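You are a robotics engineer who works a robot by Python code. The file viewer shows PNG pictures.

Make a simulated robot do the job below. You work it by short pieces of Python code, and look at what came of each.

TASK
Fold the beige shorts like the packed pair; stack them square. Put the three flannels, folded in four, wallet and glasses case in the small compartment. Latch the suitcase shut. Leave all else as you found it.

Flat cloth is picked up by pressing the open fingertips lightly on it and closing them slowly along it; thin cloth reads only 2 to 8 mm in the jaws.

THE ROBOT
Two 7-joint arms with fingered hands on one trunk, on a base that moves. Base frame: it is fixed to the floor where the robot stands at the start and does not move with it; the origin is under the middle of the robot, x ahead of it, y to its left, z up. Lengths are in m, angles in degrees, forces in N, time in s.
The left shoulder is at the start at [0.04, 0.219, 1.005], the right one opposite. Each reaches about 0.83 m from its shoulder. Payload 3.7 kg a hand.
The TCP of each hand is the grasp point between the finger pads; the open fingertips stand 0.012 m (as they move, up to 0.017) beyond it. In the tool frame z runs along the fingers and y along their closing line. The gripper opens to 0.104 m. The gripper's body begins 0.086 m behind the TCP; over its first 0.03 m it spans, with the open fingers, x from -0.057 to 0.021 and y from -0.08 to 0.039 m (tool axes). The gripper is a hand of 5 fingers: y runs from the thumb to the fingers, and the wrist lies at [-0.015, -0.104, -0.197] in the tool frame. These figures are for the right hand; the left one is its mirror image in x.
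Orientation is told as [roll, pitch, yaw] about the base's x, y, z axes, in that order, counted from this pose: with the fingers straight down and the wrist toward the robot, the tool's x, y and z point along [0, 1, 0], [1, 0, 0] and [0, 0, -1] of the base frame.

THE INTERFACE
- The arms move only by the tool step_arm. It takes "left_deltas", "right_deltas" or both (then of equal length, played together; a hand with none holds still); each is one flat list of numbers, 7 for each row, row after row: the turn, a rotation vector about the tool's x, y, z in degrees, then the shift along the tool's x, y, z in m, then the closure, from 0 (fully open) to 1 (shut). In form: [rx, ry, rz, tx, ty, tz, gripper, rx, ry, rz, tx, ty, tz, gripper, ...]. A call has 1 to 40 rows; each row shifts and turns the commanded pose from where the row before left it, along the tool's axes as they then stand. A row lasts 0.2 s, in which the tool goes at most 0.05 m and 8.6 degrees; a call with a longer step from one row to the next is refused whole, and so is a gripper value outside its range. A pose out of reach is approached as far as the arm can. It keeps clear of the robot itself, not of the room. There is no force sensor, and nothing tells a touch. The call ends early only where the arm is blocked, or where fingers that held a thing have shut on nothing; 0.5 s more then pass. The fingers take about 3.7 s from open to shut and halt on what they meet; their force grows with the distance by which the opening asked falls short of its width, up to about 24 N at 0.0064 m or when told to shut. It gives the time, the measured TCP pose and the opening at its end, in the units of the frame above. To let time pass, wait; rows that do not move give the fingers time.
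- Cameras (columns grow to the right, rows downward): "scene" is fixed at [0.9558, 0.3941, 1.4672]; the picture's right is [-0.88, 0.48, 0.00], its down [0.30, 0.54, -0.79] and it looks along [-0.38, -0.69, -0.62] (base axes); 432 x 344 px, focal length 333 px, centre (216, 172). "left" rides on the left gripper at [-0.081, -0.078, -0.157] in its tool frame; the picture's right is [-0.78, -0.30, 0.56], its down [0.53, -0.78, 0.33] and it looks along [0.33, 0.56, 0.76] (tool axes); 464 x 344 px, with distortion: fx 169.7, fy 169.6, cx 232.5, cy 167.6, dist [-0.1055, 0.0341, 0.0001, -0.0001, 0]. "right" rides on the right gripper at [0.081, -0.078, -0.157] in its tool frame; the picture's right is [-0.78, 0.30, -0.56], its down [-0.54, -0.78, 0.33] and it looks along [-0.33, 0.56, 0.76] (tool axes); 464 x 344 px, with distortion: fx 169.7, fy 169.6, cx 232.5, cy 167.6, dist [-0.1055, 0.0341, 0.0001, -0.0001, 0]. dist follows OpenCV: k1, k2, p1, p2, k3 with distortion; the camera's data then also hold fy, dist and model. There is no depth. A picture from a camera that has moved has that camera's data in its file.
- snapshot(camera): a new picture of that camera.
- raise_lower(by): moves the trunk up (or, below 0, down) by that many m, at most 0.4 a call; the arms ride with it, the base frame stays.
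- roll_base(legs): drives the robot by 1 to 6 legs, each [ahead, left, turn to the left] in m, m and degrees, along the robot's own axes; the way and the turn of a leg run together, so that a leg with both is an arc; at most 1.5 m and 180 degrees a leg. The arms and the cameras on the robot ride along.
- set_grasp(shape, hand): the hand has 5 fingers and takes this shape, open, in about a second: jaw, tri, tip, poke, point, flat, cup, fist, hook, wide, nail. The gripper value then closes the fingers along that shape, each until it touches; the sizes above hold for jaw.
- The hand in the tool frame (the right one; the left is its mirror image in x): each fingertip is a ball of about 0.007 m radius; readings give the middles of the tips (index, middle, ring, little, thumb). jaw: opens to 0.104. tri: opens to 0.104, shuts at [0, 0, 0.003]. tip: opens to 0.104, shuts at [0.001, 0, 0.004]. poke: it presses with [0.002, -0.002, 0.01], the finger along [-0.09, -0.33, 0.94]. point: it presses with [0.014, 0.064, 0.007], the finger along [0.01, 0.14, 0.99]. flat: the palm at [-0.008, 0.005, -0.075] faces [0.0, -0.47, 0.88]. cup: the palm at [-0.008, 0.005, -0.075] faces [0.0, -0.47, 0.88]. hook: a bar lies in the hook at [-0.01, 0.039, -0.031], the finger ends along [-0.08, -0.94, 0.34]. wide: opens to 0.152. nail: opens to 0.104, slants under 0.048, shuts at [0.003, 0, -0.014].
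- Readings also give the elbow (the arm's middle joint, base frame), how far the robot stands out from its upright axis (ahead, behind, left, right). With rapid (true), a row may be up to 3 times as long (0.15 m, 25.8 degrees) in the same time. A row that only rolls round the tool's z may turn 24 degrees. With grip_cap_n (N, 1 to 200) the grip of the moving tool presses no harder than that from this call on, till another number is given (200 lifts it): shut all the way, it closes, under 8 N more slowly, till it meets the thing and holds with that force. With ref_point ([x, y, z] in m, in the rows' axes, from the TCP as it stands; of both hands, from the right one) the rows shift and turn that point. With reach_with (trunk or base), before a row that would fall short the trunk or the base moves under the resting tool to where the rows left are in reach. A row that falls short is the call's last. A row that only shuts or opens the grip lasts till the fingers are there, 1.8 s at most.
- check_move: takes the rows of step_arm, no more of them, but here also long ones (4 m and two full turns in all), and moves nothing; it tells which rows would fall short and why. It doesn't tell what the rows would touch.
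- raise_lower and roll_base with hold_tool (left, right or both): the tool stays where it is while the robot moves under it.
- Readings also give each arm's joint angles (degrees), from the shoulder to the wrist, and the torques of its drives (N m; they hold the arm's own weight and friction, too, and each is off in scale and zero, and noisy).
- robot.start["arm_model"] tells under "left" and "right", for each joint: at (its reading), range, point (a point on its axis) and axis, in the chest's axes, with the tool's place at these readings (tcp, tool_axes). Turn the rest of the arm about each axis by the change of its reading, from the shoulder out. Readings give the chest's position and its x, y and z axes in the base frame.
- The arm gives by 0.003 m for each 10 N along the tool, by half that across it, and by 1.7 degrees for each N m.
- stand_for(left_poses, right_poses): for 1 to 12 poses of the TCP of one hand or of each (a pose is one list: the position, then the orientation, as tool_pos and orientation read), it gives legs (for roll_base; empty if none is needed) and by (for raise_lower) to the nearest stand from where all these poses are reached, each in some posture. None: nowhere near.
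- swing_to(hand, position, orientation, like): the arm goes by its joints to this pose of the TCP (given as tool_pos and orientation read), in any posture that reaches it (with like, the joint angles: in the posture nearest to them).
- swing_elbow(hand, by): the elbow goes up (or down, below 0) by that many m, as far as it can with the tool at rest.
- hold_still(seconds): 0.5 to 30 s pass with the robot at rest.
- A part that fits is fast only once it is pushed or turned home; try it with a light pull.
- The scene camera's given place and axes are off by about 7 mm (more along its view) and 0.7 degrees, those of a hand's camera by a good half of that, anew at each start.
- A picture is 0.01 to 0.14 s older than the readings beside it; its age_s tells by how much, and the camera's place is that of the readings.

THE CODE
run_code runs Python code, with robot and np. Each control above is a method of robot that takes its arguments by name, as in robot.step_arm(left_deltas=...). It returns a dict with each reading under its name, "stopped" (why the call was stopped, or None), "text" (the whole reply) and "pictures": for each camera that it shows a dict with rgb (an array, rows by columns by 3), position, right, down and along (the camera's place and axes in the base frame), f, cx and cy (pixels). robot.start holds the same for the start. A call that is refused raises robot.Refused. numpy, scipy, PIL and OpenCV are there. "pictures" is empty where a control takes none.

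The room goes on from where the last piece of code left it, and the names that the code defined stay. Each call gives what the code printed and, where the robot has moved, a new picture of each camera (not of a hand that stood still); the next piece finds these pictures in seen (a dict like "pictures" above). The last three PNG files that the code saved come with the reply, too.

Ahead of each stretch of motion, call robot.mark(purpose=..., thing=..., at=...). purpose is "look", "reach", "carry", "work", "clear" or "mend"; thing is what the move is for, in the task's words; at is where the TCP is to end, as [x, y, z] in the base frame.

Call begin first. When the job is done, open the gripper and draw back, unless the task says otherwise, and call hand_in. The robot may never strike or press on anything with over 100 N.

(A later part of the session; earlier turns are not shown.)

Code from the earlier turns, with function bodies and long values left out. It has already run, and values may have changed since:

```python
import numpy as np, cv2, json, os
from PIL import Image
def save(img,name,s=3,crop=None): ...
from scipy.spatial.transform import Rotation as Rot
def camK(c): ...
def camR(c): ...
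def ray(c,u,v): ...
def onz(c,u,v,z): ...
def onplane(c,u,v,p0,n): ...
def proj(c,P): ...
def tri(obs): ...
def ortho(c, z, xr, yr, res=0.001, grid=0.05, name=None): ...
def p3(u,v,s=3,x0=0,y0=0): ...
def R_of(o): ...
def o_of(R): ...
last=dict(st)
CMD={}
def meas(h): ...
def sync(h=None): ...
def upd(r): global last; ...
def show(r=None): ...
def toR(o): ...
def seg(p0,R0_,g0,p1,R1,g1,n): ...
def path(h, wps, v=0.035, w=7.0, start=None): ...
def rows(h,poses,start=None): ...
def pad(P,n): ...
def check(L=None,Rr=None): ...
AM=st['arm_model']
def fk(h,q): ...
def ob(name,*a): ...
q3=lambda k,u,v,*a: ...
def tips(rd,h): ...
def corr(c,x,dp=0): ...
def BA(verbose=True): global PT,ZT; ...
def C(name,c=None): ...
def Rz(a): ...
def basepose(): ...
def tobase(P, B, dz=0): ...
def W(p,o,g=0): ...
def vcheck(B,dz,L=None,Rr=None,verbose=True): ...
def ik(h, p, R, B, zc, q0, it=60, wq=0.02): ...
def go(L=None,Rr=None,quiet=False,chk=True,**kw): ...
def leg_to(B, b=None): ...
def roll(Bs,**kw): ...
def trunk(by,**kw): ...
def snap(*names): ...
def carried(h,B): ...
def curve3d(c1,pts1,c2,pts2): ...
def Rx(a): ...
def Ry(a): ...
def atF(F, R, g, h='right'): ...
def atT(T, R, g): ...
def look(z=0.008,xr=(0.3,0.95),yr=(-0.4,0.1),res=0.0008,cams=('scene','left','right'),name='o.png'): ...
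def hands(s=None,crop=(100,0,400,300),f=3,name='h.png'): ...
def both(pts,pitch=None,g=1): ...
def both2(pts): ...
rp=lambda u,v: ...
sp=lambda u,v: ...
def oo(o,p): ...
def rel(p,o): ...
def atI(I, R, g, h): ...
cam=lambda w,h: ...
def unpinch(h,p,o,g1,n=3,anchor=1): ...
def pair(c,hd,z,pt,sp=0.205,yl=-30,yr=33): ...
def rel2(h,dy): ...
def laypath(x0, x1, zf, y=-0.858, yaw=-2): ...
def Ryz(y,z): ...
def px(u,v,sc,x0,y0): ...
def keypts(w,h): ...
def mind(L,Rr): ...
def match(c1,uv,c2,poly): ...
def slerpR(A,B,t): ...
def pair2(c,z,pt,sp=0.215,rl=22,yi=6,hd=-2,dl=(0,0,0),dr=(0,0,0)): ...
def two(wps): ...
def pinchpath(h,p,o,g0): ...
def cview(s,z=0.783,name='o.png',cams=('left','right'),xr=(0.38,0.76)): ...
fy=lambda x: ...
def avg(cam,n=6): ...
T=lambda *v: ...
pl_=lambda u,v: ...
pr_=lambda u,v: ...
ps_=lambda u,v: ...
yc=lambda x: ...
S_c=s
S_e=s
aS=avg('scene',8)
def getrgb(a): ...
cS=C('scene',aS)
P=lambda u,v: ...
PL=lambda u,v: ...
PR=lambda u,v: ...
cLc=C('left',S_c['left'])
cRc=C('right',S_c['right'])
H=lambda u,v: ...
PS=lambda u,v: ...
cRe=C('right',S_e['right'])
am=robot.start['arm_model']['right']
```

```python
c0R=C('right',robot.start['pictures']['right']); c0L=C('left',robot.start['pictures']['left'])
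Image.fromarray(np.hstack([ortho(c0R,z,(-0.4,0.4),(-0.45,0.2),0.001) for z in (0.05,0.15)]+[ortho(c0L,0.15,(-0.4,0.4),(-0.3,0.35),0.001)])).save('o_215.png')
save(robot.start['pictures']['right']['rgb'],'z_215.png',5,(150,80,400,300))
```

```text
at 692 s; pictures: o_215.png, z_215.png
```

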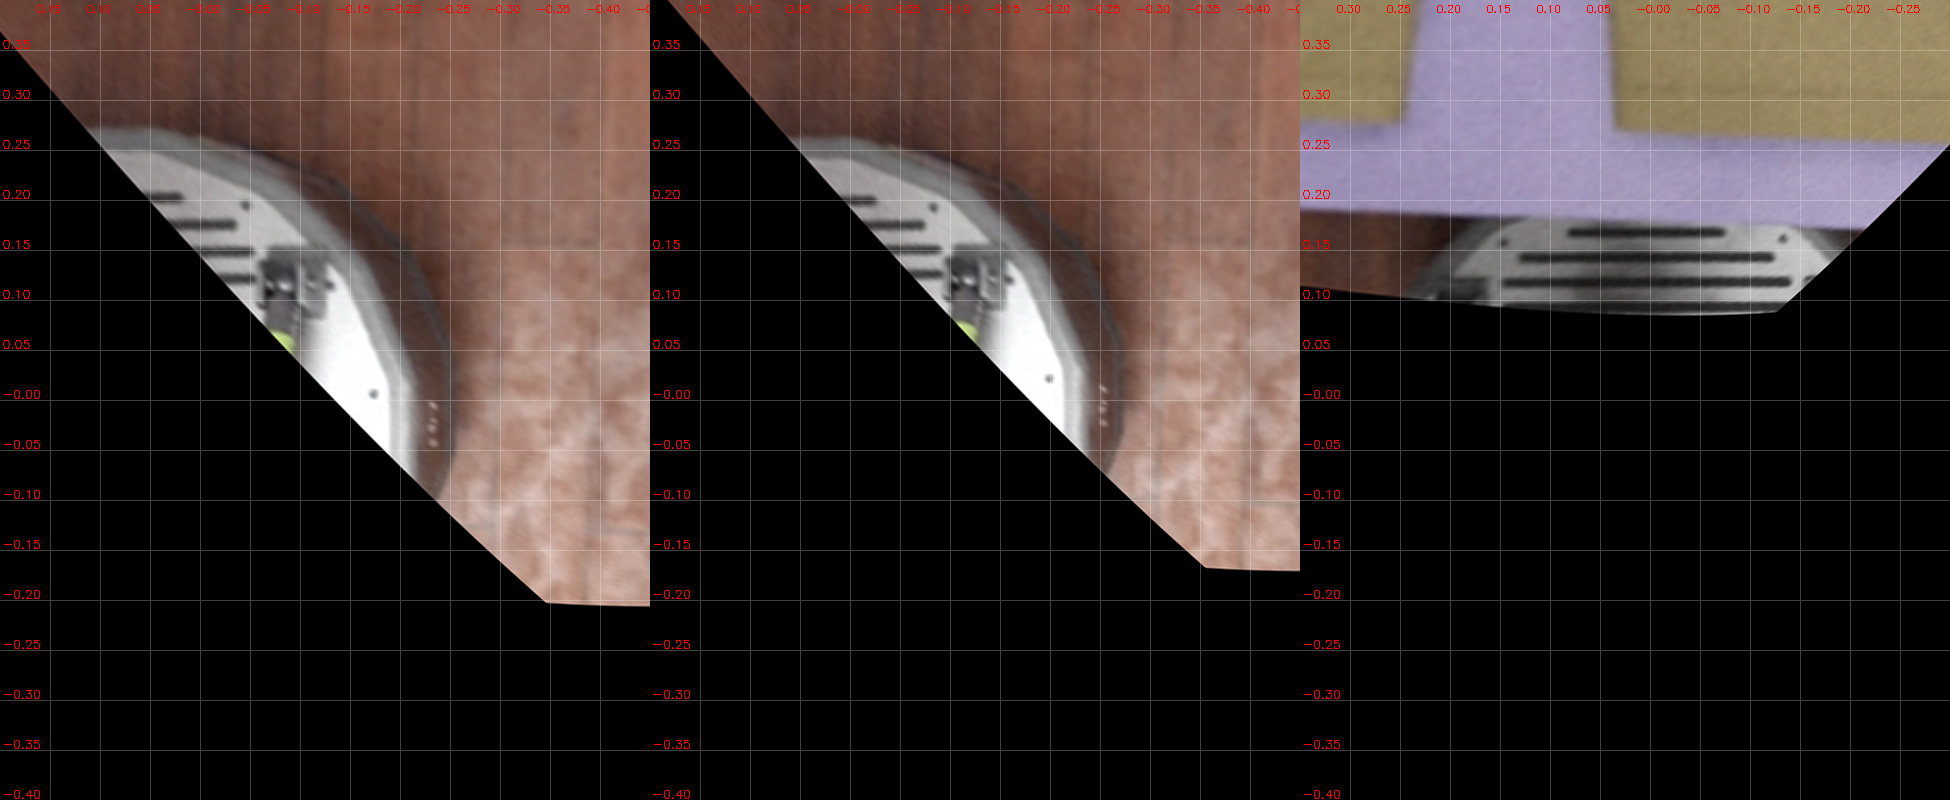

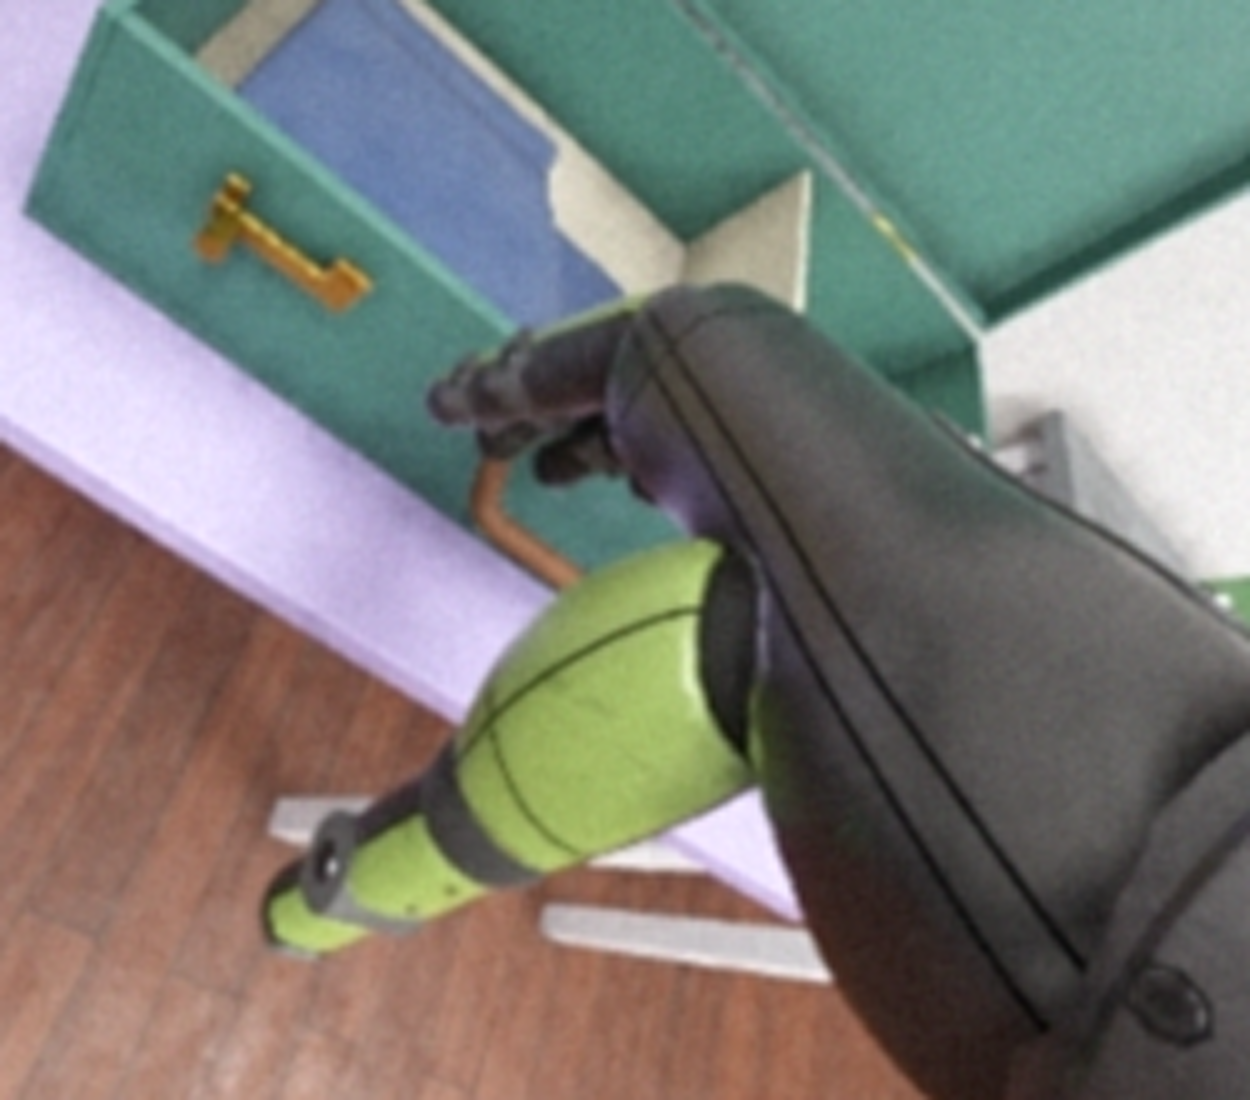

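```python
PZ=lambda u,v:px(u,v,5,150,80)
print('legs',onz(c0R,*PZ(278,820),0),onz(c0R,*PZ(548,925),0))
# suitcase frame: origin at back-left top outer corner, x back, y left
SC_O=np.array([0.763,-0.389,0.896]); SC_R=Rz(-1.9); SC_W=0.594; SC_D=0.353; SC_H=0.132
def boxd(P,lo,hi):
    d=np.maximum(np.maximum(lo-P,P-hi),0); return np.linalg.norm(d,axis=-1)
def obst(P,lid=100.0,body=True):
    Q=(np.atleast_2d(P)-SC_O)@SC_R
    a=np.radians(lid); e1=np.array([-np.cos(a),0,np.sin(a)]); e3=np.array([np.sin(a),0,np.cos(a)])
    QL=np.stack([Q@e1,Q[:,1],Q@e3],1)
    d={'lid':boxd(QL,np.array([0,-SC_W-0.003,0]),np.array([SC_D+0.003,0.003,0.036])),
       'wall':np.atleast_2d(P)[:,0]*-1+1.088+0.035*(np.atleast_2d(P)[:,1]+1.0)}
    if body: d['body']=boxd(Q,np.array([-SC_D,-SC_W,-SC_H]),np.array([0,0,0]))
    else:
        d['body']=np.min([boxd(Q,np.array(lo),np.array(hi)) for lo,hi in [([-SC_D,-SC_W,-SC_H],[-SC_D+.01,0,0]),([-.01,-SC_W,-SC_H],[0,0,0]),([-SC_D,-SC_W,-SC_H],[0,-SC_W+.01,0]),([-SC_D,-.01,-SC_H],[0,0,0]),([-SC_D,-0.376,-SC_H],[0,-0.369,-0.008])]],0)
    return d
def spheres(h,p,R,pts=None):
    m=1 if h=='right' else -1; S=[];N=[]
    def cap(a,b,r,n,nm):
        for t in np.linspace(0,1,n): S.append((*(a+(b-a)*t),r)); N.append(nm)
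    T=lambda x,y,z:p+R@np.array([x*m,y,z])
    if pts is not None:
        cap(pts[1],pts[3],0.058,8,'upper'); cap(pts[3],pts[5],0.047,12,'fore'); cap(pts[5],pts[6],0.047,3,'wrist')
    cap(T(-0.015,-0.104,-0.197),T(-0.015,-0.04,-0.13),0.04,4,'cuff')
    for x in (0.003,-0.036): cap(T(x,-0.04,-0.125),T(x,0.022,-0.088),0.022,4,'palm')
    cap(T(0.081,-0.078,-0.157),T(0.088,-0.088,-0.172),0.022,2,'cam'); cap(T(0.08,-0.09,-0.17),T(0.02,-0.1,-0.2),0.008,4,'stalk')
    cap(T(0.005,-0.04,-0.095),T(0.002,-0.045,-0.06),0.02,3,'thumbbase')
    return np.array(S),N
def clr(h,p,R,pts=None,**kw):
    S,N=spheres(h,np.array(p),R,pts); out={}
    for k,d in obst(S[:,:3],**kw).items():
        d=d-S[:,3]; i=d.argmin(); out[k]=(round(float(d[i]),3),N[i])
    i=(S[:,2]-S[:,3]).argmin(); out['z']=(round(float(S[i,2]-S[i,3]),3),N[i])
    return out
def chestT():
    return np.array(last['chest position']),np.array(last['chest axes']).T
def nowclr(h,**kw):
    c,Rc=chestT(); _,_,pts,_=fk(h,last[h+'_joint angles']); p,R=meas(h); return clr(h,p,R,pts@Rc.T+c,**kw)
print(nowclr('left',body=False),nowclr('right'))
WAL=np.array([0.944,-0.862,0.776])
def Rw(yaw,rl,pt=0): return Rz(yaw)@Rx(rl)@Ry(pt)@R_of([0,0,0])
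print(o_of(Rw(35,15)),Rw(35,15)[:,2])
for B,zc in [((0.13,-1.2,80),1.10),((0.13,-1.2,80),1.0),((0.13,-1.2,90),1.05),((0.13,-1.2,100),1.05),((0.135,-1.2,110),1.05)]:
    for yaw,rl in [(35,15),(35,22),(42,15),(45,20)]:
        R=Rw(yaw,rl); p=WAL+0.008*np.array([0.574,-0.819,0])
        q,e,pts=ik('right',p,R,B,zc,[75,85,-88,50,60,-35,30])
        print(B,zc,yaw,rl,'e %.4f'%e,q.round(0),'elb',pts[3].round(3),'wr',pts[6].round(3),clr('right',p,R,pts))
```

```text
legs [ 0.3451 -0.9475  0.    ] [ 0.3648 -1.4469  0.    ]
{'lid': (0.106, 'palm'), 'wall': (0.425, 'palm'), 'body': (0.151, 'thumbbase'), 'z': (1.01, 'thumbbase')} {'lid': (0.256, 'palm'), 'wall': (0.504, 'palm'), 'body': (0.249, 'thumbbase'), 'z': (1.091, 'thumbbase')}
[15.  0. 35.] [-0.1485  0.212  -0.9659]
(0.13, -1.2, 80) 1.1 35 15 e 0.0000 [ 51.  64. -40.  22.  90. -45.  -7.] elb [ 0.648 -1.121  1.018] wr [ 0.921 -0.954  0.92 ] {'lid': (0.0, 'fore'), 'wall': (0.07, 'palm'), 'body': (0.072, 'fore'), 'z': (0.814, 'thumbbase')}
(0.13, -1.2, 80) 1.1 35 22 e 0.0033 [ 57.  60. -30.   8.  92. -48. -21.] elb [ 0.642 -1.096  1.024] wr [ 0.929 -0.969  0.913] {'lid': (0.004, 'fore'), 'wall': (0.064, 'palm'), 'body': (0.071, 'fore'), 'z': (0.812, 'thumbbase')}
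(0.13, -1.2, 80) 1.1 42 15 e 0.0207 [ 64.  57. -28.   3.  82. -50. -31.] elb [ 0.638 -1.077  1.039] wr [ 0.923 -0.951  0.925] {'lid': (-0.016, 'fore'), 'wall': (0.066, 'palm'), 'body': (0.072, 'fore'), 'z': (0.814, 'thumbbase')}
(0.13, -1.2, 80) 1.1 45 20 e 0.0362 [ 62.  58. -31.   3.  93. -55. -34.] elb [ 0.64  -1.084  1.034] wr [ 0.922 -0.963  0.917] {'lid': (-0.003, 'fore'), 'wall': (0.06, 'palm'), 'body': (0.072, 'fore'), 'z': (0.813, 'thumbbase')}
(0.13, -1.2, 80) 1.0 35 15 e 0.0000 [ 62.  74. -51.  37.  88. -53.   6.] elb [ 0.664 -1.156  0.964] wr [ 0.921 -0.954  0.92 ] {'lid': (0.014, 'fore'), 'wall': (0.07, 'palm'), 'body': (0.067, 'fore'), 'z': (0.814, 'thumbbase')}
(0.13, -1.2, 80) 1.0 35 22 e 0.0000 [ 58.  73. -44.  31.  94. -53.   0.] elb [ 0.663 -1.153  0.958] wr [ 0.931 -0.968  0.913] {'lid': (0.029, 'fore'), 'wall': (0.064, 'palm'), 'body': (0.072, 'fore'), 'z': (0.812, 'thumbbase')}
(0.13, -1.2, 80) 1.0 42 15 e 0.0000 [ 65.  69. -46.  26.  88. -57. -10.] elb [ 0.659 -1.132  0.962] wr [ 0.932 -0.957  0.92 ] {'lid': (0.013, 'fore'), 'wall': (0.066, 'palm'), 'body': (0.064, 'fore'), 'z': (0.814, 'thumbbase')}
(0.13, -1.2, 80) 1.0 45 20 e 0.0051 [ 76.  63. -37.   6.  83. -62. -26.] elb [ 0.65  -1.093  0.98 ] wr [ 0.941 -0.967  0.915] {'lid': (0.009, 'fore'), 'wall': (0.06, 'palm'), 'body': (0.059, 'fore'), 'z': (0.813, 'thumbbase')}
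(0.13, -1.2, 90) 1.05 35 15 e 0.0000 [ 42.  89. -67.  39. 128. -37.  -3.] elb [ 0.664 -1.139  1.039] wr [ 0.921 -0.954  0.92 ] {'lid': (0.008, 'fore'), 'wall': (0.07, 'palm'), 'body': (0.084, 'fore'), 'z': (0.814, 'thumbbase')}
(0.13, -1.2, 90) 1.05 35 22 e 0.0000 [ 30.  87. -57.  33. 143. -40. -14.] elb [ 0.663 -1.134  1.029] wr [ 0.931 -0.968  0.913] {'lid': (0.021, 'fore'), 'wall': (0.064, 'palm'), 'body': (0.086, 'fore'), 'z': (0.812, 'thumbbase')}
(0.13, -1.2, 90) 1.05 42 15 e 0.0000 [ 32.  84. -48.  30. 127. -45. -17.] elb [ 0.662 -1.124  1.02 ] wr [ 0.932 -0.957  0.92 ] {'lid': (0.01, 'fore'), 'wall': (0.066, 'palm'), 'body': (0.08, 'fore'), 'z': (0.814, 'thumbbase')}
(0.13, -1.2, 90) 1.05 45 20 e 0.0028 [ 48.  74. -27.   8. 103. -59. -32.] elb [ 0.65  -1.077  1.002] wr [ 0.943 -0.967  0.915] {'lid': (0.002, 'fore'), 'wall': (0.06, 'palm'), 'body': (0.062, 'fore'), 'z': (0.813, 'thumbbase')}
(0.13, -1.2, 100) 1.05 35 15 e 0.0000 [ 114.  106. -121.   40.  109.  -44.   -4.] elb [ 0.652 -1.131  1.012] wr [ 0.921 -0.954  0.92 ] {'lid': (0.004, 'fore'), 'wall': (0.07, 'palm'), 'body': (0.073, 'fore'), 'z': (0.814, 'thumbbase')}
(0.13, -1.2, 100) 1.05 35 22 e 0.0000 [ 135.  109. -122.   32.  102.  -51.  -10.] elb [ 0.648 -1.122  0.984] wr [ 0.931 -0.968  0.913] {'lid': (0.015, 'fore'), 'wall': (0.064, 'palm'), 'body': (0.066, 'fore'), 'z': (0.812, 'thumbbase')}
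(0.13, -1.2, 100) 1.05 42 15 e 0.0000 [ 132.  105. -127.   30.  107.  -52.  -19.] elb [ 0.65  -1.109  0.998] wr [ 0.932 -0.957  0.92 ] {'lid': (0.004, 'fore'), 'wall': (0.066, 'palm'), 'body': (0.067, 'fore'), 'z': (0.814, 'thumbbase')}
(0.13, -1.2, 100) 1.05 45 20 e 0.0338 [ 169.  102. -131.    9.   85.  -62.  -34.] elb [ 0.645 -1.065  0.999] wr [ 0.943 -0.974  0.913] {'lid': (-0.001, 'fore'), 'wall': (0.06, 'palm'), 'body': (0.058, 'fore'), 'z': (0.813, 'thumbbase')}
(0.135, -1.2, 110) 1.05 35 15 e 0.0000 [122. 120. -98.  37.  85. -55.  -9.] elb [ 0.634 -1.104  0.974] wr [ 0.921 -0.954  0.92 ] {'lid': (-0.006, 'fore'), 'wall': (0.07, 'palm'), 'body': (0.05, 'fore'), 'z': (0.814, 'thumbbase')}
(0.135, -1.2, 110) 1.05 35 22 e 0.0000 [129. 118. -91.  27.  84. -59. -17.] elb [ 0.633 -1.085  0.969] wr [ 0.931 -0.968  0.913] {'lid': (0.001, 'fore'), 'wall': (0.064, 'palm'), 'body': (0.046, 'fore'), 'z': (0.812, 'thumbbase')}
(0.135, -1.2, 110) 1.05 42 15 e 0.0000 [128. 115. -92.  25.  83. -60. -25.] elb [ 0.635 -1.074  0.979] wr [ 0.932 -0.957  0.92 ] {'lid': (-0.01, 'fore'), 'wall': (0.066, 'palm'), 'body': (0.046, 'fore'), 'z': (0.814, 'thumbbase')}
(0.135, -1.2, 110) 1.05 45 20 e 0.0109 [129. 106. -88.   3.  90. -64. -41.] elb [ 0.636 -1.033  1.009] wr [ 0.935 -0.965  0.914] {'lid': (-0.02, 'fore'), 'wall': (0.06, 'palm'), 'body': (0.051, 'fore'), 'z': (0.813, 'thumbbase')}
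at 692 s; pictures: none, as the robot has not moved
```

```python
def ikq3(h,p,R,B,zc,q0,q3,it=80):
    Rb=Rz(B[2]); pc=Rb.T@(np.array(p)-np.array([B[0],B[1],zc])); Rc=Rb.T@R
    lim=np.array(AM[h]['range']); q=np.array(q0,float); q[2]=q3; idx=[0,1,3,4,5,6]
    for i in range(it):
        pp,RR,pts,ax=fk(h,q); e=np.r_[pc-pp,0.3*Rot.from_matrix(Rc@RR.T).as_rotvec()]
        if np.linalg.norm(e)<1e-5: break
        J=np.vstack([np.cross(ax,pp-pts).T,0.3*ax.T])[:,idx]
        dq=np.degrees(J.T@np.linalg.solve(J@J.T+1e-4*np.eye(6),e)); dq*=min(1,15/max(1e-9,abs(dq).max()))
        q[idx]+=dq; q=np.clip(q,lim[:,0]+1,lim[:,1]-1)
    pp,RR,pts,ax=fk(h,q)
    return q,np.linalg.norm(pc-pp)+0.3*np.linalg.norm(Rot.from_matrix(Rc@RR.T).as_rotvec()),pts@Rb.T+np.array([B[0],B[1],zc])
vdir=np.array([0.574,-0.819,0])
for B,zc in [((0.155,-1.212,70),1.0),((0.155,-1.212,60),1.0),((0.155,-1.212,70),1.08),((0.155,-1.212,80),1.0)]:
    for yaw,rl,dv in [(35,15,0.012),(35,20,0.012),(30,20,0.012)]:
        R=Rw(yaw,rl); p=WAL+dv*vdir
        out=[]
        for q3 in (-50,-70,-90,-110):
            q,e,pts=ikq3('right',p,R,B,zc,[75,75,-88,45,80,-45,10],q3)
            c=clr('right',p,R,pts); out.append((q3,round(float(e),3),c['lid'][0],round(float(pts[3][2]),2)))
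            if q3==-90: qq=q
        print(B,zc,yaw,rl,out,qq.round(0))
```

```text
(0.155, -1.212, 70) 1.0 35 15 [(-50, 0.0, 0.023, 0.95), (-70, 0.0, 0.024, 0.97), (-90, 0.0, 0.024, 0.99), (-110, 0.0, 0.022, 1.0)] [ 85.  61. -90.  36. 100. -46.  12.]
(0.155, -1.212, 70) 1.0 35 20 [(-50, 0.0, 0.036, 0.95), (-70, 0.0, 0.037, 0.97), (-90, 0.0, 0.036, 0.98), (-110, 0.0, 0.035, 1.0)] [ 84.  61. -90.  33. 109. -46.   7.]
(0.155, -1.212, 70) 1.0 30 20 [(-50, 0.0, 0.031, 0.95), (-70, 0.0, 0.032, 0.97), (-90, 0.0, 0.032, 0.98), (-110, 0.0, 0.03, 1.0)] [ 84.  63. -90.  39. 100. -44.  19.]
(0.155, -1.212, 60) 1.0 35 15 [(-50, 0.011, 0.01, 0.97), (-70, 0.01, 0.011, 0.97), (-90, 0.011, 0.011, 0.98), (-110, 0.012, 0.01, 0.99)] [ 86.  38. -90.  15. 106. -48.   1.]
(0.155, -1.212, 60) 1.0 35 20 [(-50, 0.014, 0.024, 0.96), (-70, 0.011, 0.016, 0.98), (-90, 0.015, 0.027, 0.98), (-110, 0.017, 0.025, 0.99)] [ 85.  41. -90.  18. 112. -47.   0.]
(0.155, -1.212, 60) 1.0 30 20 [(-50, 0.002, 0.012, 0.98), (-70, 0.002, 0.012, 0.98), (-90, 0.002, 0.012, 0.98), (-110, 0.002, 0.012, 0.98)] [ 85.  35. -90.   8. 112. -48.   1.]
(0.155, -1.212, 70) 1.08 35 15 [(-50, 0.0, 0.016, 1.0), (-70, 0.0, 0.016, 1.02), (-90, 0.0, 0.016, 1.03), (-110, 0.0, 0.014, 1.04)] [ 74.  55. -90.  26. 112. -39.   2.]
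(0.155, -1.212, 70) 1.08 35 20 [(-50, 0.0, 0.025, 1.0), (-70, 0.0, 0.026, 1.01), (-90, 0.0, 0.025, 1.02), (-110, 0.0, 0.023, 1.03)] [ 73.  54. -90.  21. 124. -40.  -6.]
(0.155, -1.212, 70) 1.08 30 20 [(-50, 0.0, 0.024, 1.0), (-70, 0.0, 0.025, 1.01), (-90, 0.0, 0.024, 1.03), (-110, 0.0, 0.023, 1.04)] [ 73.  58. -90.  30. 112. -35.  10.]
(0.155, -1.212, 80) 1.0 35 15 [(-50, 0.0, 0.028, 0.97), (-70, 0.0, 0.028, 0.98), (-90, 0.0, 0.028, 0.99), (-110, 0.0, 0.027, 1.0)] [ 83.  80. -90.  48.  99. -45.  16.]
(0.155, -1.212, 80) 1.0 35 20 [(-50, 0.0, 0.041, 0.97), (-70, 0.0, 0.041, 0.98), (-90, 0.0, 0.04, 0.99), (-110, 0.0, 0.039, 1.0)] [ 81.  80. -90.  46. 109. -43.  10.]
(0.155, -1.212, 80) 1.0 30 20 [(-50, 0.0, 0.035, 0.97), (-70, 0.0, 0.035, 0.98), (-90, 0.0, 0.035, 0.99), (-110, 0.0, 0.034, 1.0)] [ 81.  81. -90.  50. 100. -42.  22.]
at 692 s; pictures: none, as the robot has not moved
```

```python
BW=np.array([0.155,-1.212,80.0]); DZW=-0.22
ride=tobase([(np.array([0.74,-1.17,0.94]),Rw(35,12,-10),0.0)],BW,DZW)[0]
print(ride[0],o_of(ride[1]))
L=path('left',[((0.53,-0.76,1.06),[0,-10,-12],0.55,5),((0.45,-0.62,1.12),[0,-20,-20],0.45,9)])
Rr=path('right',[((0.43,-1.29,1.12),slerpR(CMD['right'][1],ride[1],0.5),0.25,7),(ride[0],ride[1],0.0,7)])
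print(mind(L,Rr)[:4]); print(check(L,Rr)['text'][:200])
app=[(np.array([0.86,-1.08,0.90]),Rw(35,18,-5),0),(np.array([0.935,-0.96,0.84]),Rw(35,20,0),0),(np.array([0.951,-0.872,0.82]),Rw(35,20,0),0),(np.array([0.951,-0.872,0.776]),Rw(35,20,0),0)]
for p,R,g in [(np.array([0.74,-1.17,0.94]),Rw(35,12,-10),0.0)]+app:
    q,e,pts=ikq3('right',p,R,BW,1.005,[75,75,-88,45,80,-45,10],-90); print(p,round(e,4),q.round(0),clr('right',p,R,pts))
```

```text
[ 0.1984 -1.3891  1.16  ] [ 12.1796  -9.7793 -48.7995]
[(0.238, 0.321), (0.265, 0.36), (0.294, 0.401), (0.327, 0.444)]
left hand would fall short: row 10, 11, 12, 13, 14 (row 10: joint 4 at its end (1 is at the shoulder); short by 0.007 m and 1.0 degrees; the last pose is in reach with the trunk moved by -0.1 m; with reach_with the robot looks for a place from which the rows are in reach)
left fingertips at the last pose, as now bent (base frame): [[0.473, -0.634, 1.125], [0.478, -0.618, 1.125], [0.483, -0.602, 1.129], [0.486, -0.586, 1.141], [0.426, -0.61, 1.107]]
right fingertips at the last pose, as now bent (base frame): [[0.226, -1.41, 1.164], [0.214, -1.421, 1.161], [0.202, -1.432, 1.161], [0.188, -1.445, 1.17], [0.175, -1.361, 1.152]]
left hand would fall short: row 10, 11, 12, 13, 14 (row 10: joint 4 at its end (1 is at the shoulder); short by 0.007 m and 1.0 degrees; the last pose is in reach with the trunk moved by -0.1 m; with 
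[ 0.74 -1.17  0.94] 0.1662 [ 169.  130.  -90.  128.   48. -114.    0.] {'lid': (0.171, 'palm'), 'wall': (0.282, 'palm'), 'body': (0.206, 'upper'), 'z': (0.763, 'upper')}
[ 0.86 -1.08  0.9 ] 0.0 [132. 123. -90.  98.  74. -82.  21.] {'lid': (0.099, 'cam'), 'wall': (0.155, 'palm'), 'body': (0.152, 'thumbbase'), 'z': (0.845, 'upper')}
[ 0.935 -0.96   0.84 ] 0.0 [ 94.  98. -90.  66.  98. -53.  16.] {'lid': (0.023, 'cam'), 'wall': (0.076, 'palm'), 'body': (0.144, 'cam'), 'z': (0.877, 'thumbbase')}
[ 0.951 -0.872  0.82 ] 0.0 [ 89.  81. -90.  46. 103. -49.  13.] {'lid': (0.037, 'fore'), 'wall': (0.063, 'palm'), 'body': (0.117, 'fore'), 'z': (0.857, 'thumbbase')}
[ 0.951 -0.872  0.776] 0.0 [ 80.  80. -90.  45. 110. -43.  10.] {'lid': (0.04, 'fore'), 'wall': (0.063, 'palm'), 'body': (0.097, 'fore'), 'z': (0.813, 'thumbbase')}
at 692 s; pictures: scene
```

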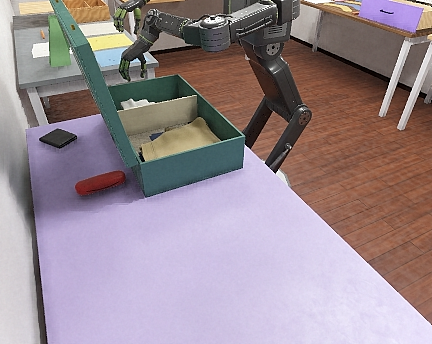

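```python
r0=(np.array([0.84,-1.13,0.90]),Rw(35,15,-8),0.0)
ride=tobase([r0],BW,DZW)[0]
print(ride[0],o_of(ride[1]))
L=path('left',[((0.56,-0.76,1.05),[0,-10,-12],0.55,5),((0.52,-0.60,1.10),[0,-20,-15],0.45,9)])
Rr=path('right',[((0.46,-1.33,1.10),slerpR(CMD['right'][1],ride[1],0.5),0.25,7),(ride[0],ride[1],0.0,7)])
print(mind(L,Rr)[:4]); t=check(L,Rr)
app=[(np.array([0.915,-1.075,0.86]),Rw(37,18,-4),0),(np.array([0.955,-1.0,0.825]),Rw(38,20,0),0),(np.array([0.957,-0.93,0.815]),Rw(37,20,0),0),(np.array([0.951,-0.872,0.812]),Rw(35,20,0),0),(np.array([0.951,-0.872,0.776]),Rw(35,20,0),0)]
q=[110,115,-90,90,80,-70,20]
for p,R,g in [r0]+app:
    q,e,pts=ikq3('right',p,R,BW,1.005,q,-90); print(p,round(e,4),q.round(0),clr('right',p,R,pts))
# sweep during the drive
b0=basepose(); lg=leg_to(BW)
for f in np.linspace(0,1,6):
    th=np.radians(lg[2]*f); V=np.array([[np.sin(th),-(1-np.cos(th))],[1-np.cos(th),np.sin(th)]])/np.radians(lg[2])
    b=b0[:2]+Rz(b0[2])[:2,:2]@V@np.array(lg[:2]); hd=b0[2]+lg[2]*f
    w=lambda p:(Rz(hd-b0[2])@(p-np.r_[b0[:2],0])+np.r_[b,0]).round(3)
    print(b.round(3),round(hd),'leg',np.linalg.norm(b-[0.338,-0.925]).round(3),np.linalg.norm(b-[0.337,-0.967]).round(3),np.linalg.norm(b-[0.355,-1.44]).round(3),'R',w(ride[0]),'L',w(L[-1][0]),clr('right',w(ride[0]),Rz(hd-b0[2])@ride[1])['lid'])
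```

```text
[ 0.2524 -1.4823  1.12  ] [ 15.1407  -7.7257 -48.7832]
[(0.244, 0.326), (0.277, 0.372), (0.314, 0.419), (0.353, 0.467)]
every row is in reach
left fingertips at the last pose, as now bent (base frame): [[0.543, -0.612, 1.105], [0.548, -0.595, 1.105], [0.551, -0.579, 1.109], [0.553, -0.563, 1.121], [0.495, -0.592, 1.087]]
right fingertips at the last pose, as now bent (base frame): [[0.28, -1.503, 1.124], [0.268, -1.515, 1.119], [0.256, -1.526, 1.119], [0.242, -1.538, 1.126], [0.229, -1.454, 1.113]]
[ 0.84 -1.13  0.9 ] 0.0 [ 160.  130.  -90.  106.   58. -103.    9.] {'lid': (0.144, 'palm'), 'wall': (0.179, 'palm'), 'body': (0.185, 'thumbbase'), 'z': (0.77, 'upper')}
[ 0.915 -1.075  0.86 ] 0.0 [108. 118. -90.  81.  91. -61.  11.] {'lid': (0.097, 'cam'), 'wall': (0.097, 'palm'), 'body': (0.176, 'cam'), 'z': (0.895, 'thumbbase')}
[ 0.955 -1.     0.825] 0.0 [ 89.  99. -90.  58. 110. -52.   1.] {'lid': (0.062, 'cam'), 'wall': (0.053, 'palm'), 'body': (0.156, 'cam'), 'z': (0.862, 'thumbbase')}
[ 0.957 -0.93   0.815] 0.0 [ 87.  89. -90.  51. 108. -49.   6.] {'lid': (0.049, 'cam'), 'wall': (0.054, 'palm'), 'body': (0.144, 'cam'), 'z': (0.852, 'thumbbase')}
[ 0.951 -0.872  0.812] 0.0 [ 87.  81. -90.  46. 104. -48.  13.] {'lid': (0.037, 'fore'), 'wall': (0.063, 'palm'), 'body': (0.113, 'fore'), 'z': (0.849, 'thumbbase')}
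[ 0.951 -0.872  0.776] 0.0 [ 80.  80. -90.  45. 110. -43.  10.] {'lid': (0.04, 'fore'), 'wall': (0.063, 'palm'), 'body': (0.097, 'fore'), 'z': (0.813, 'thumbbase')}
[ 0.072 -0.816] -2 leg 0.287 0.305 0.685 R [ 0.252 -1.482  1.12 ] L [ 0.52 -0.6   1.1 ] (0.686, 'cam')
[ 0.041 -0.898] 15 leg 0.298 0.304 0.626 R [ 0.401 -1.487  1.12 ] L [ 0.41  -0.565  1.1  ] (0.603, 'cam')
[ 0.034 -0.986] 31 leg 0.31 0.303 0.556 R [ 0.545 -1.449  1.12 ] L [ 0.294 -0.562  1.1  ] (0.506, 'cam')
[ 0.052 -1.072] 47 leg 0.321 0.304 0.477 R [ 0.673 -1.373  1.12 ] L [ 0.182 -0.592  1.1  ] (0.398, 'cam')
[ 0.093 -1.149] 64 leg 0.332 0.304 0.391 R [ 0.774 -1.263  1.12 ] L [ 0.083 -0.652  1.1  ] (0.27, 'palm')
[ 0.155 -1.212] 80 leg 0.34 0.305 0.303 R [ 0.84 -1.13  1.12] L [ 0.006 -0.738  1.1  ] (0.132, 'palm')
at 692 s; pictures: scene
```

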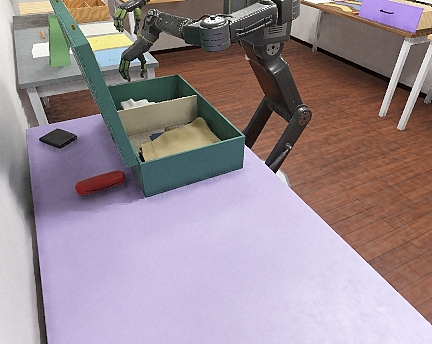

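```python
robot.mark(purpose='reach',thing='wallet',at=[0.951,-0.872,0.776])
go(L,Rr)
```

```text
t 696.4 stopped: None
left [ 0.5195 -0.5985  1.0998] [0.1, -20.0, -15.2] w 0.0561 q [85.5, 79.3, -79.1, 139.4, 48.4, -58.3, 58.6] elb [0.2089, -0.2918, 1.224]
right [ 0.2516 -1.4808  1.1218] [15.3, -7.9, -49.0] w 0.0987 q [90.3, 136.5, -77.4, 106.8, 92.5, -55.2, 22.2] elb [-0.1171, -1.261, 1.229]
base [0.0724, -0.8163, -1.7] chest [0.0739, -0.8162, 1.2254] [-0.462, 0.009]
left err [-0.0005  0.0015 -0.0002] tips [[-0.0062, 0.0352, 0.0041], [0.01, 0.0348, 0.0042], [0.0286, 0.0358, -0.0006], [0.0428, 0.0382, -0.012], [-0.0008, -0.036, 0.0032]] tq [7.33, 0.4, 5.29, -0.07, -0.81, 0.6, 0.09]
right err [-0.0008  0.0015  0.0018] tips [[0.0077, 0.0595, 0.0034], [-0.0103, 0.0591, 0.0037], [-0.0277, 0.0594, 0.0], [-0.0431, 0.0556, -0.0177], [-0.0002, -0.0601, 0.0012]] tq [-4.25, -0.52, 6.37, -0.14, -0.17, 0.9, 0.04]
at 696 s; pictures: scene, right, left
```

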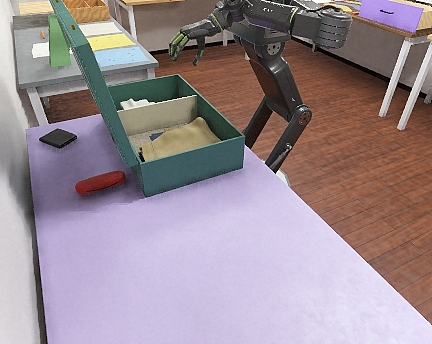

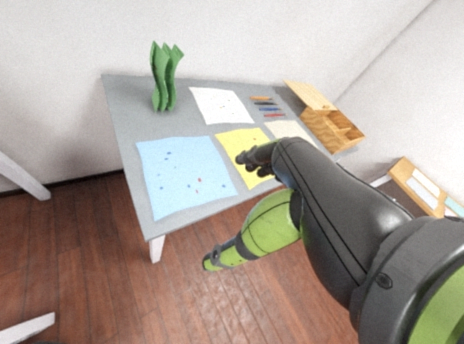

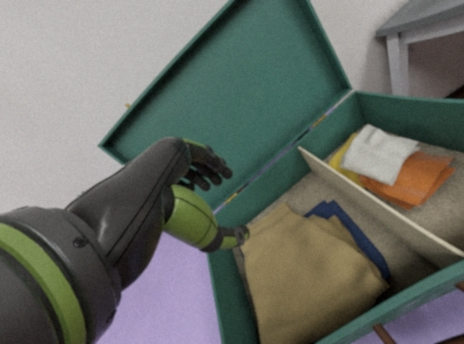

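```python
S_f=snap('scene','left','right'); cr=C('right',S_f['right']); cl=C('left',S_f['left'])
save(S_f['right']['rgb'],'z_216.png',5,(0,30,220,344))
print('our leg',onz(cr,54,313,0),onz(cr,54,324,0),'grey leg',onz(cr,153,263,0),onz(cr,160,259,0))
print('green base',onz(cr,163,110,0.80),onz(cS,*PS(420,465),0.80))
print('grey corner',onz(cr,146,240,0.80))
Image.fromarray(np.hstack([ortho(cl,z,(0.38,0.80),(-0.99,-0.36),0.0007) for z in (0.80,)])).save('o_216.png')
```

```text
our leg [ 0.3669 -0.9774  0.    ] [ 0.3236 -0.9772  0.    ] grey leg [ 0.3533 -1.43    0.    ] [ 0.3557 -1.4757  0.    ]
green base [ 0.7931 -1.6119  0.8   ] [ 0.8236 -1.582   0.8   ]
grey corner [ 0.3254 -1.4052  0.8   ]
at 696 s; pictures: z_216.png, o_216.png
```

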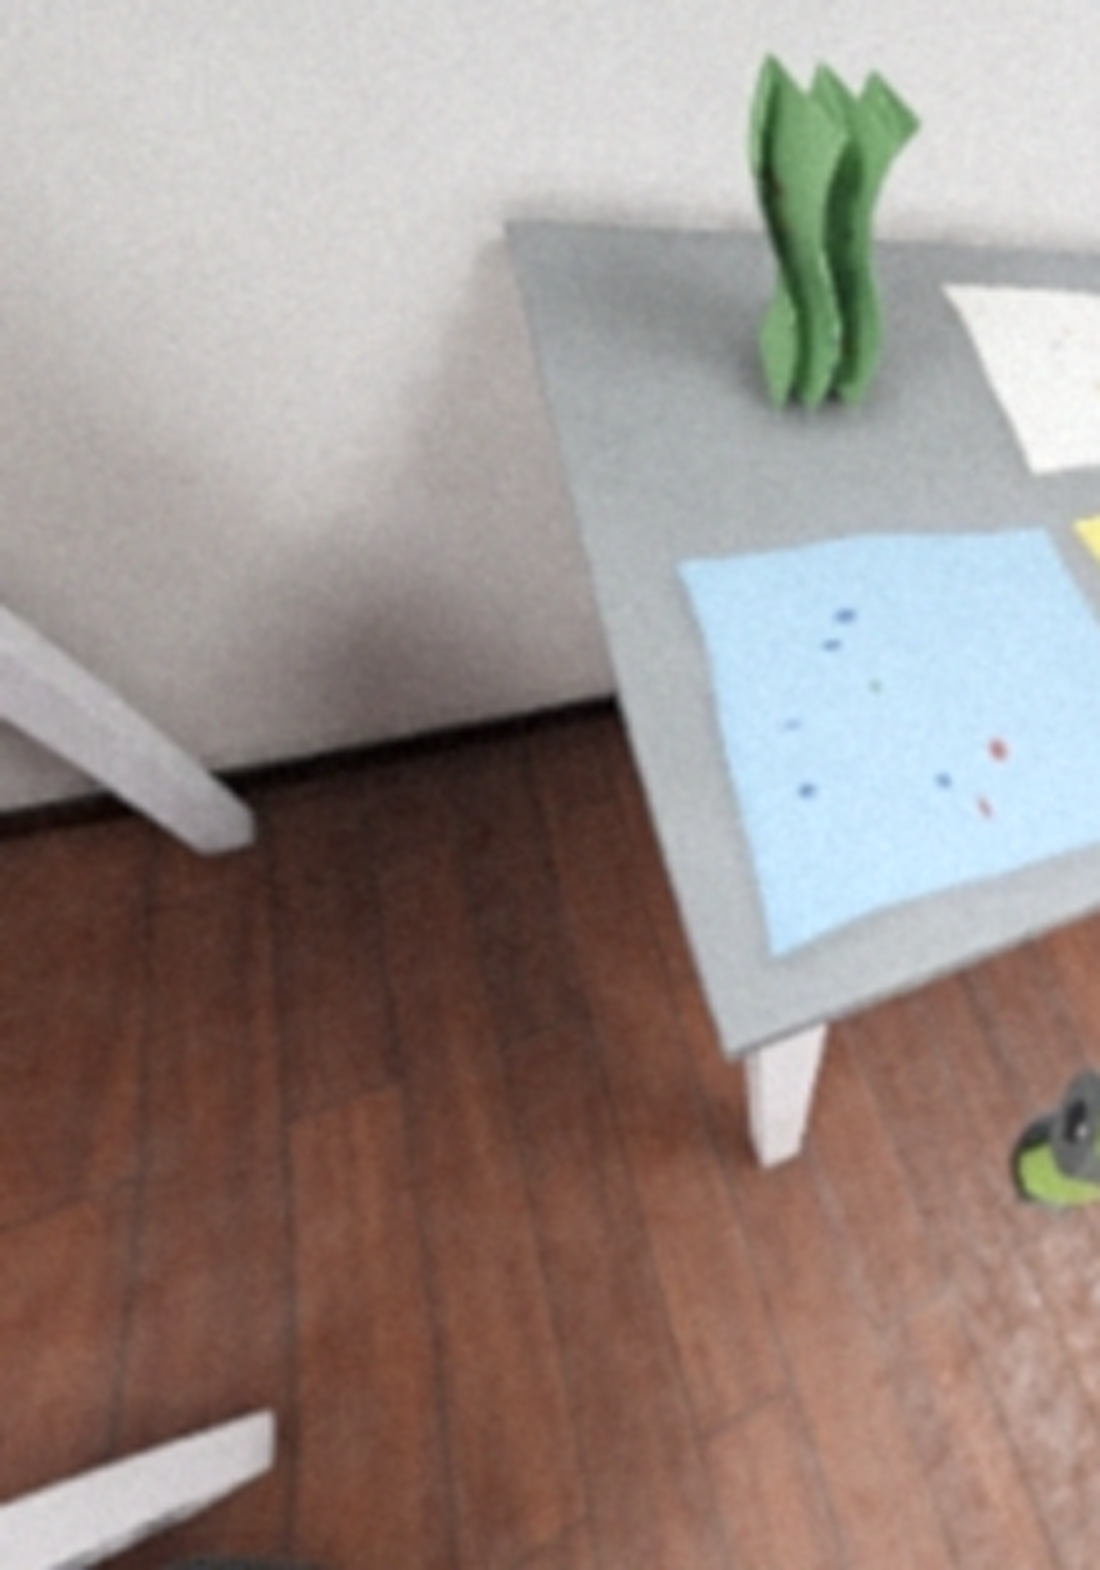

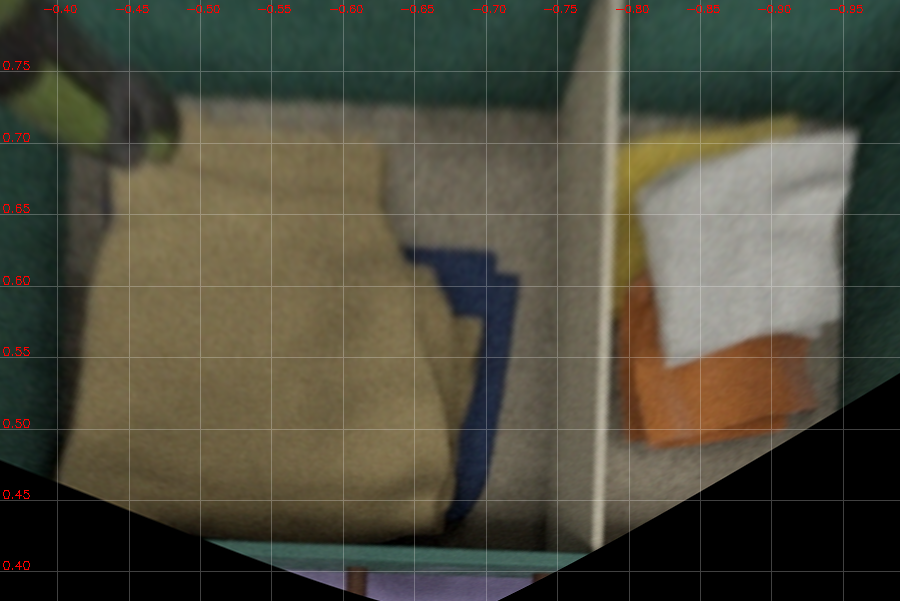

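```python
r=roll([0.146,-1.215,80.0])
print(r['stopped'], nowclr('right'), r['right_elbow'], r['stands out'])
```

```text
t 700.7 stopped: None
left [-0.0034 -0.7414  1.0995] [0.1, -20.0, 66.1] w 0.0564 q [85.4, 79.3, -79.1, 139.4, 48.3, -58.3, 58.7] elb [-0.354, -1.0009, 1.2229]
right [ 0.8276 -1.1385  1.1205] [15.3, -7.9, 32.3] w 0.0987 q [90.3, 136.6, -77.5, 106.9, 92.4, -55.1, 22.3] elb [0.5552, -1.4702, 1.229]
base [0.1417, -1.2167, 79.6] chest [0.1444, -1.2141, 1.2253] [-0.463, 0.008]
None {'lid': (0.14, 'palm'), 'wall': (0.191, 'palm'), 'body': (0.322, 'thumbbase'), 'z': (1.152, 'thumbbase')} [0.5552, -1.4702, 1.229] [0.49, 0.3, 0.59, 0.74]
at 701 s; pictures: scene, right, left
```

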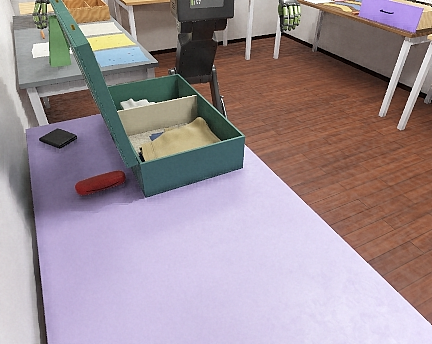

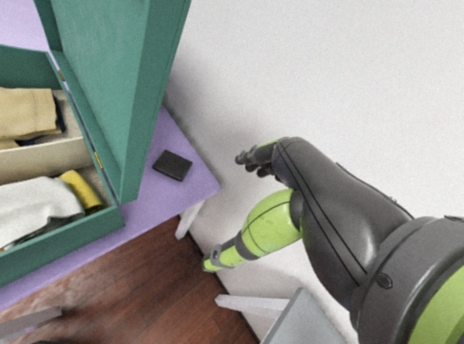

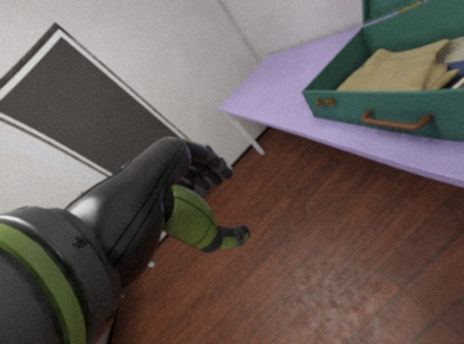

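```python
S_g=snap('right','left')
r=trunk(-0.22); show(r); print(nowclr('right'))
aR2=avg('right',6); S_h={'right':aR2}
c1=C('right',S_g['right']); c2=C('right',aR2)
Image.fromarray(np.hstack([ortho(c,0.783,(0.82,1.08),(-1.04,-0.76),0.0005) for c in (cS,c1,c2)])).save('o_217.png')
save(aR2['rgb'],'z_217.png',3)
```

```text
t 704.1 stopped: None
left [-0.0042 -0.7411  0.8807] [0.1, -20.0, 66.2] w 0.0564 q [85.8, 79.3, -79.4, 139.3, 48.5, -58.2, 58.6] elb [-0.354, -1.001, 1.004]
right [ 0.8273 -1.138   0.9014] [15.3, -7.9, 32.3] w 0.0987 q [90.2, 136.4, -77.5, 106.9, 92.4, -55.0, 22.4] elb [0.555, -1.469, 1.01]
base [0.1417, -1.2167, 79.6] chest [0.1436, -1.2149, 1.0057] [-0.243, 0.228]
{'lid': (0.148, 'palm'), 'wall': (0.192, 'palm'), 'body': (0.189, 'thumbbase'), 'z': (0.933, 'thumbbase')}
at 704 s; pictures: scene, right, left, o_217.png, z_217.png
```

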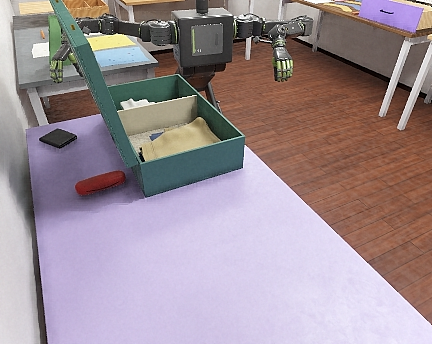

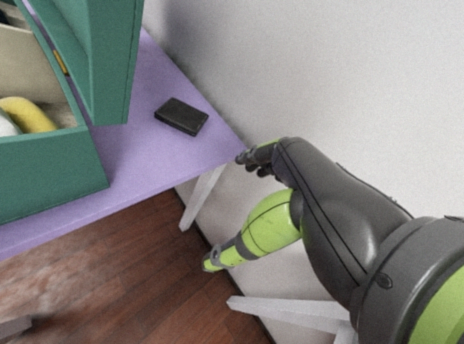

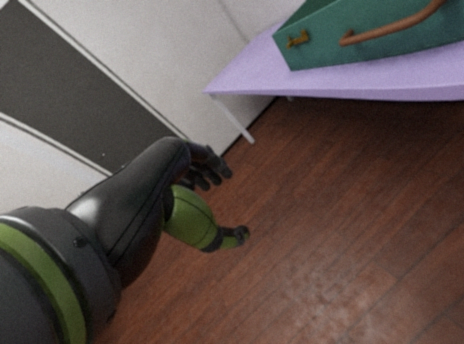

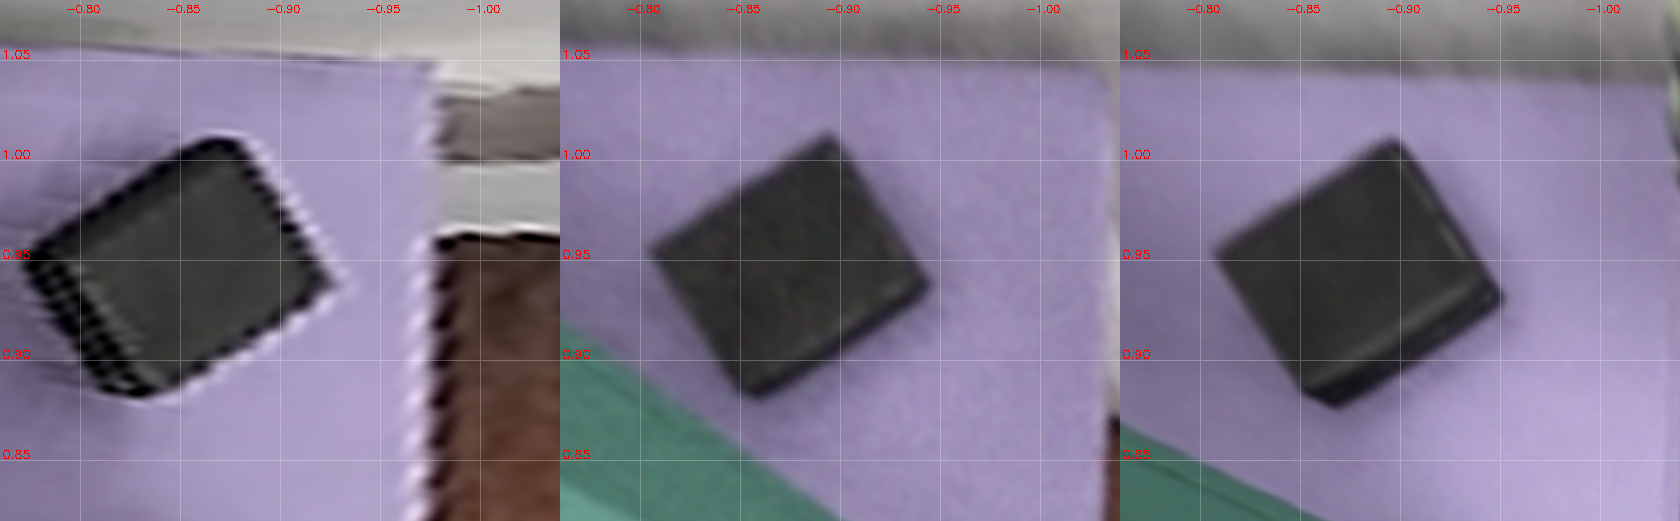

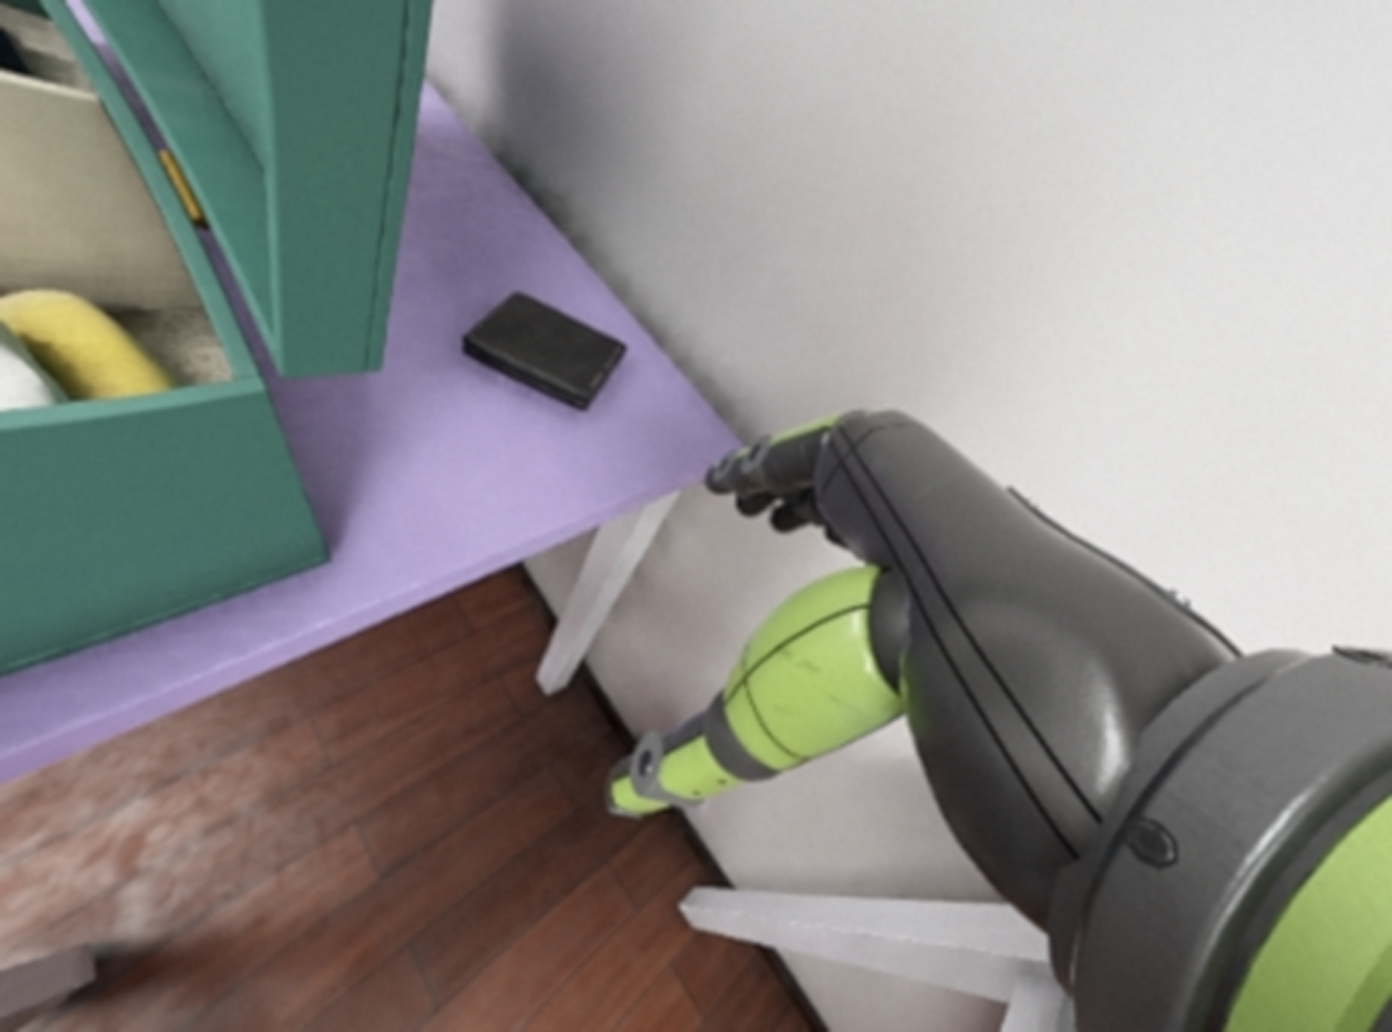

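```python
P3=lambda u,v:px(u,v,3,0,0)
print('case BR bottom',onz(c2,*P3(328,557),0.7645),'BR top',onz(c2,*P3(262,390),0.896))
print('lid lower inner',tri([(c2,*P3(282,376)),(c1,122,203)]),'lid lower outer',tri([(c2,*P3(381,369)),(c1,137.5,198.5)]))
print('wallet top',[onz(c2,*P3(*uv),0.781).round(4) for uv in [(519,292),(627,346),(586,396),(463,338)]],'bottom',onz(c2,*P3(583,409),0.7645),onz(c2,*P3(463,350),0.7645))
print('table BR',onz(c2,*P3(745,450),0.7645), 'wall foot',onz(c2,*P3(600,700),0))
print(SC_O+SC_R@np.array([0,-SC_W,0]), SC_O+SC_R@np.array([0.036,-SC_W,-0.006]))
```

```text
case BR bottom [ 0.7408 -0.9814  0.7645] BR top [ 0.7395 -0.9852  0.896 ]
lid lower inner (array([ 0.7494, -0.9808,  0.8964]), [0.0022, 0.0022]) lid lower outer (array([ 0.7817, -0.9852,  0.894 ]), [0.0009, 0.0009])
wallet top [array([ 0.9568, -0.8056,  0.781 ]), array([ 1.0135, -0.896 ,  0.781 ]), array([ 0.942 , -0.9378,  0.781 ]), array([ 0.884 , -0.8506,  0.781 ])] bottom [ 0.944  -0.9365  0.7645] [ 0.8869 -0.8458  0.7645]
table BR [ 1.0557 -1.0292  0.7645] wall foot [ 1.0782 -1.0658  0.    ]
[ 0.7433 -0.9827  0.896 ] [ 0.7793 -0.9839  0.89  ]
at 704 s; pictures: none, as the robot has not moved
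```

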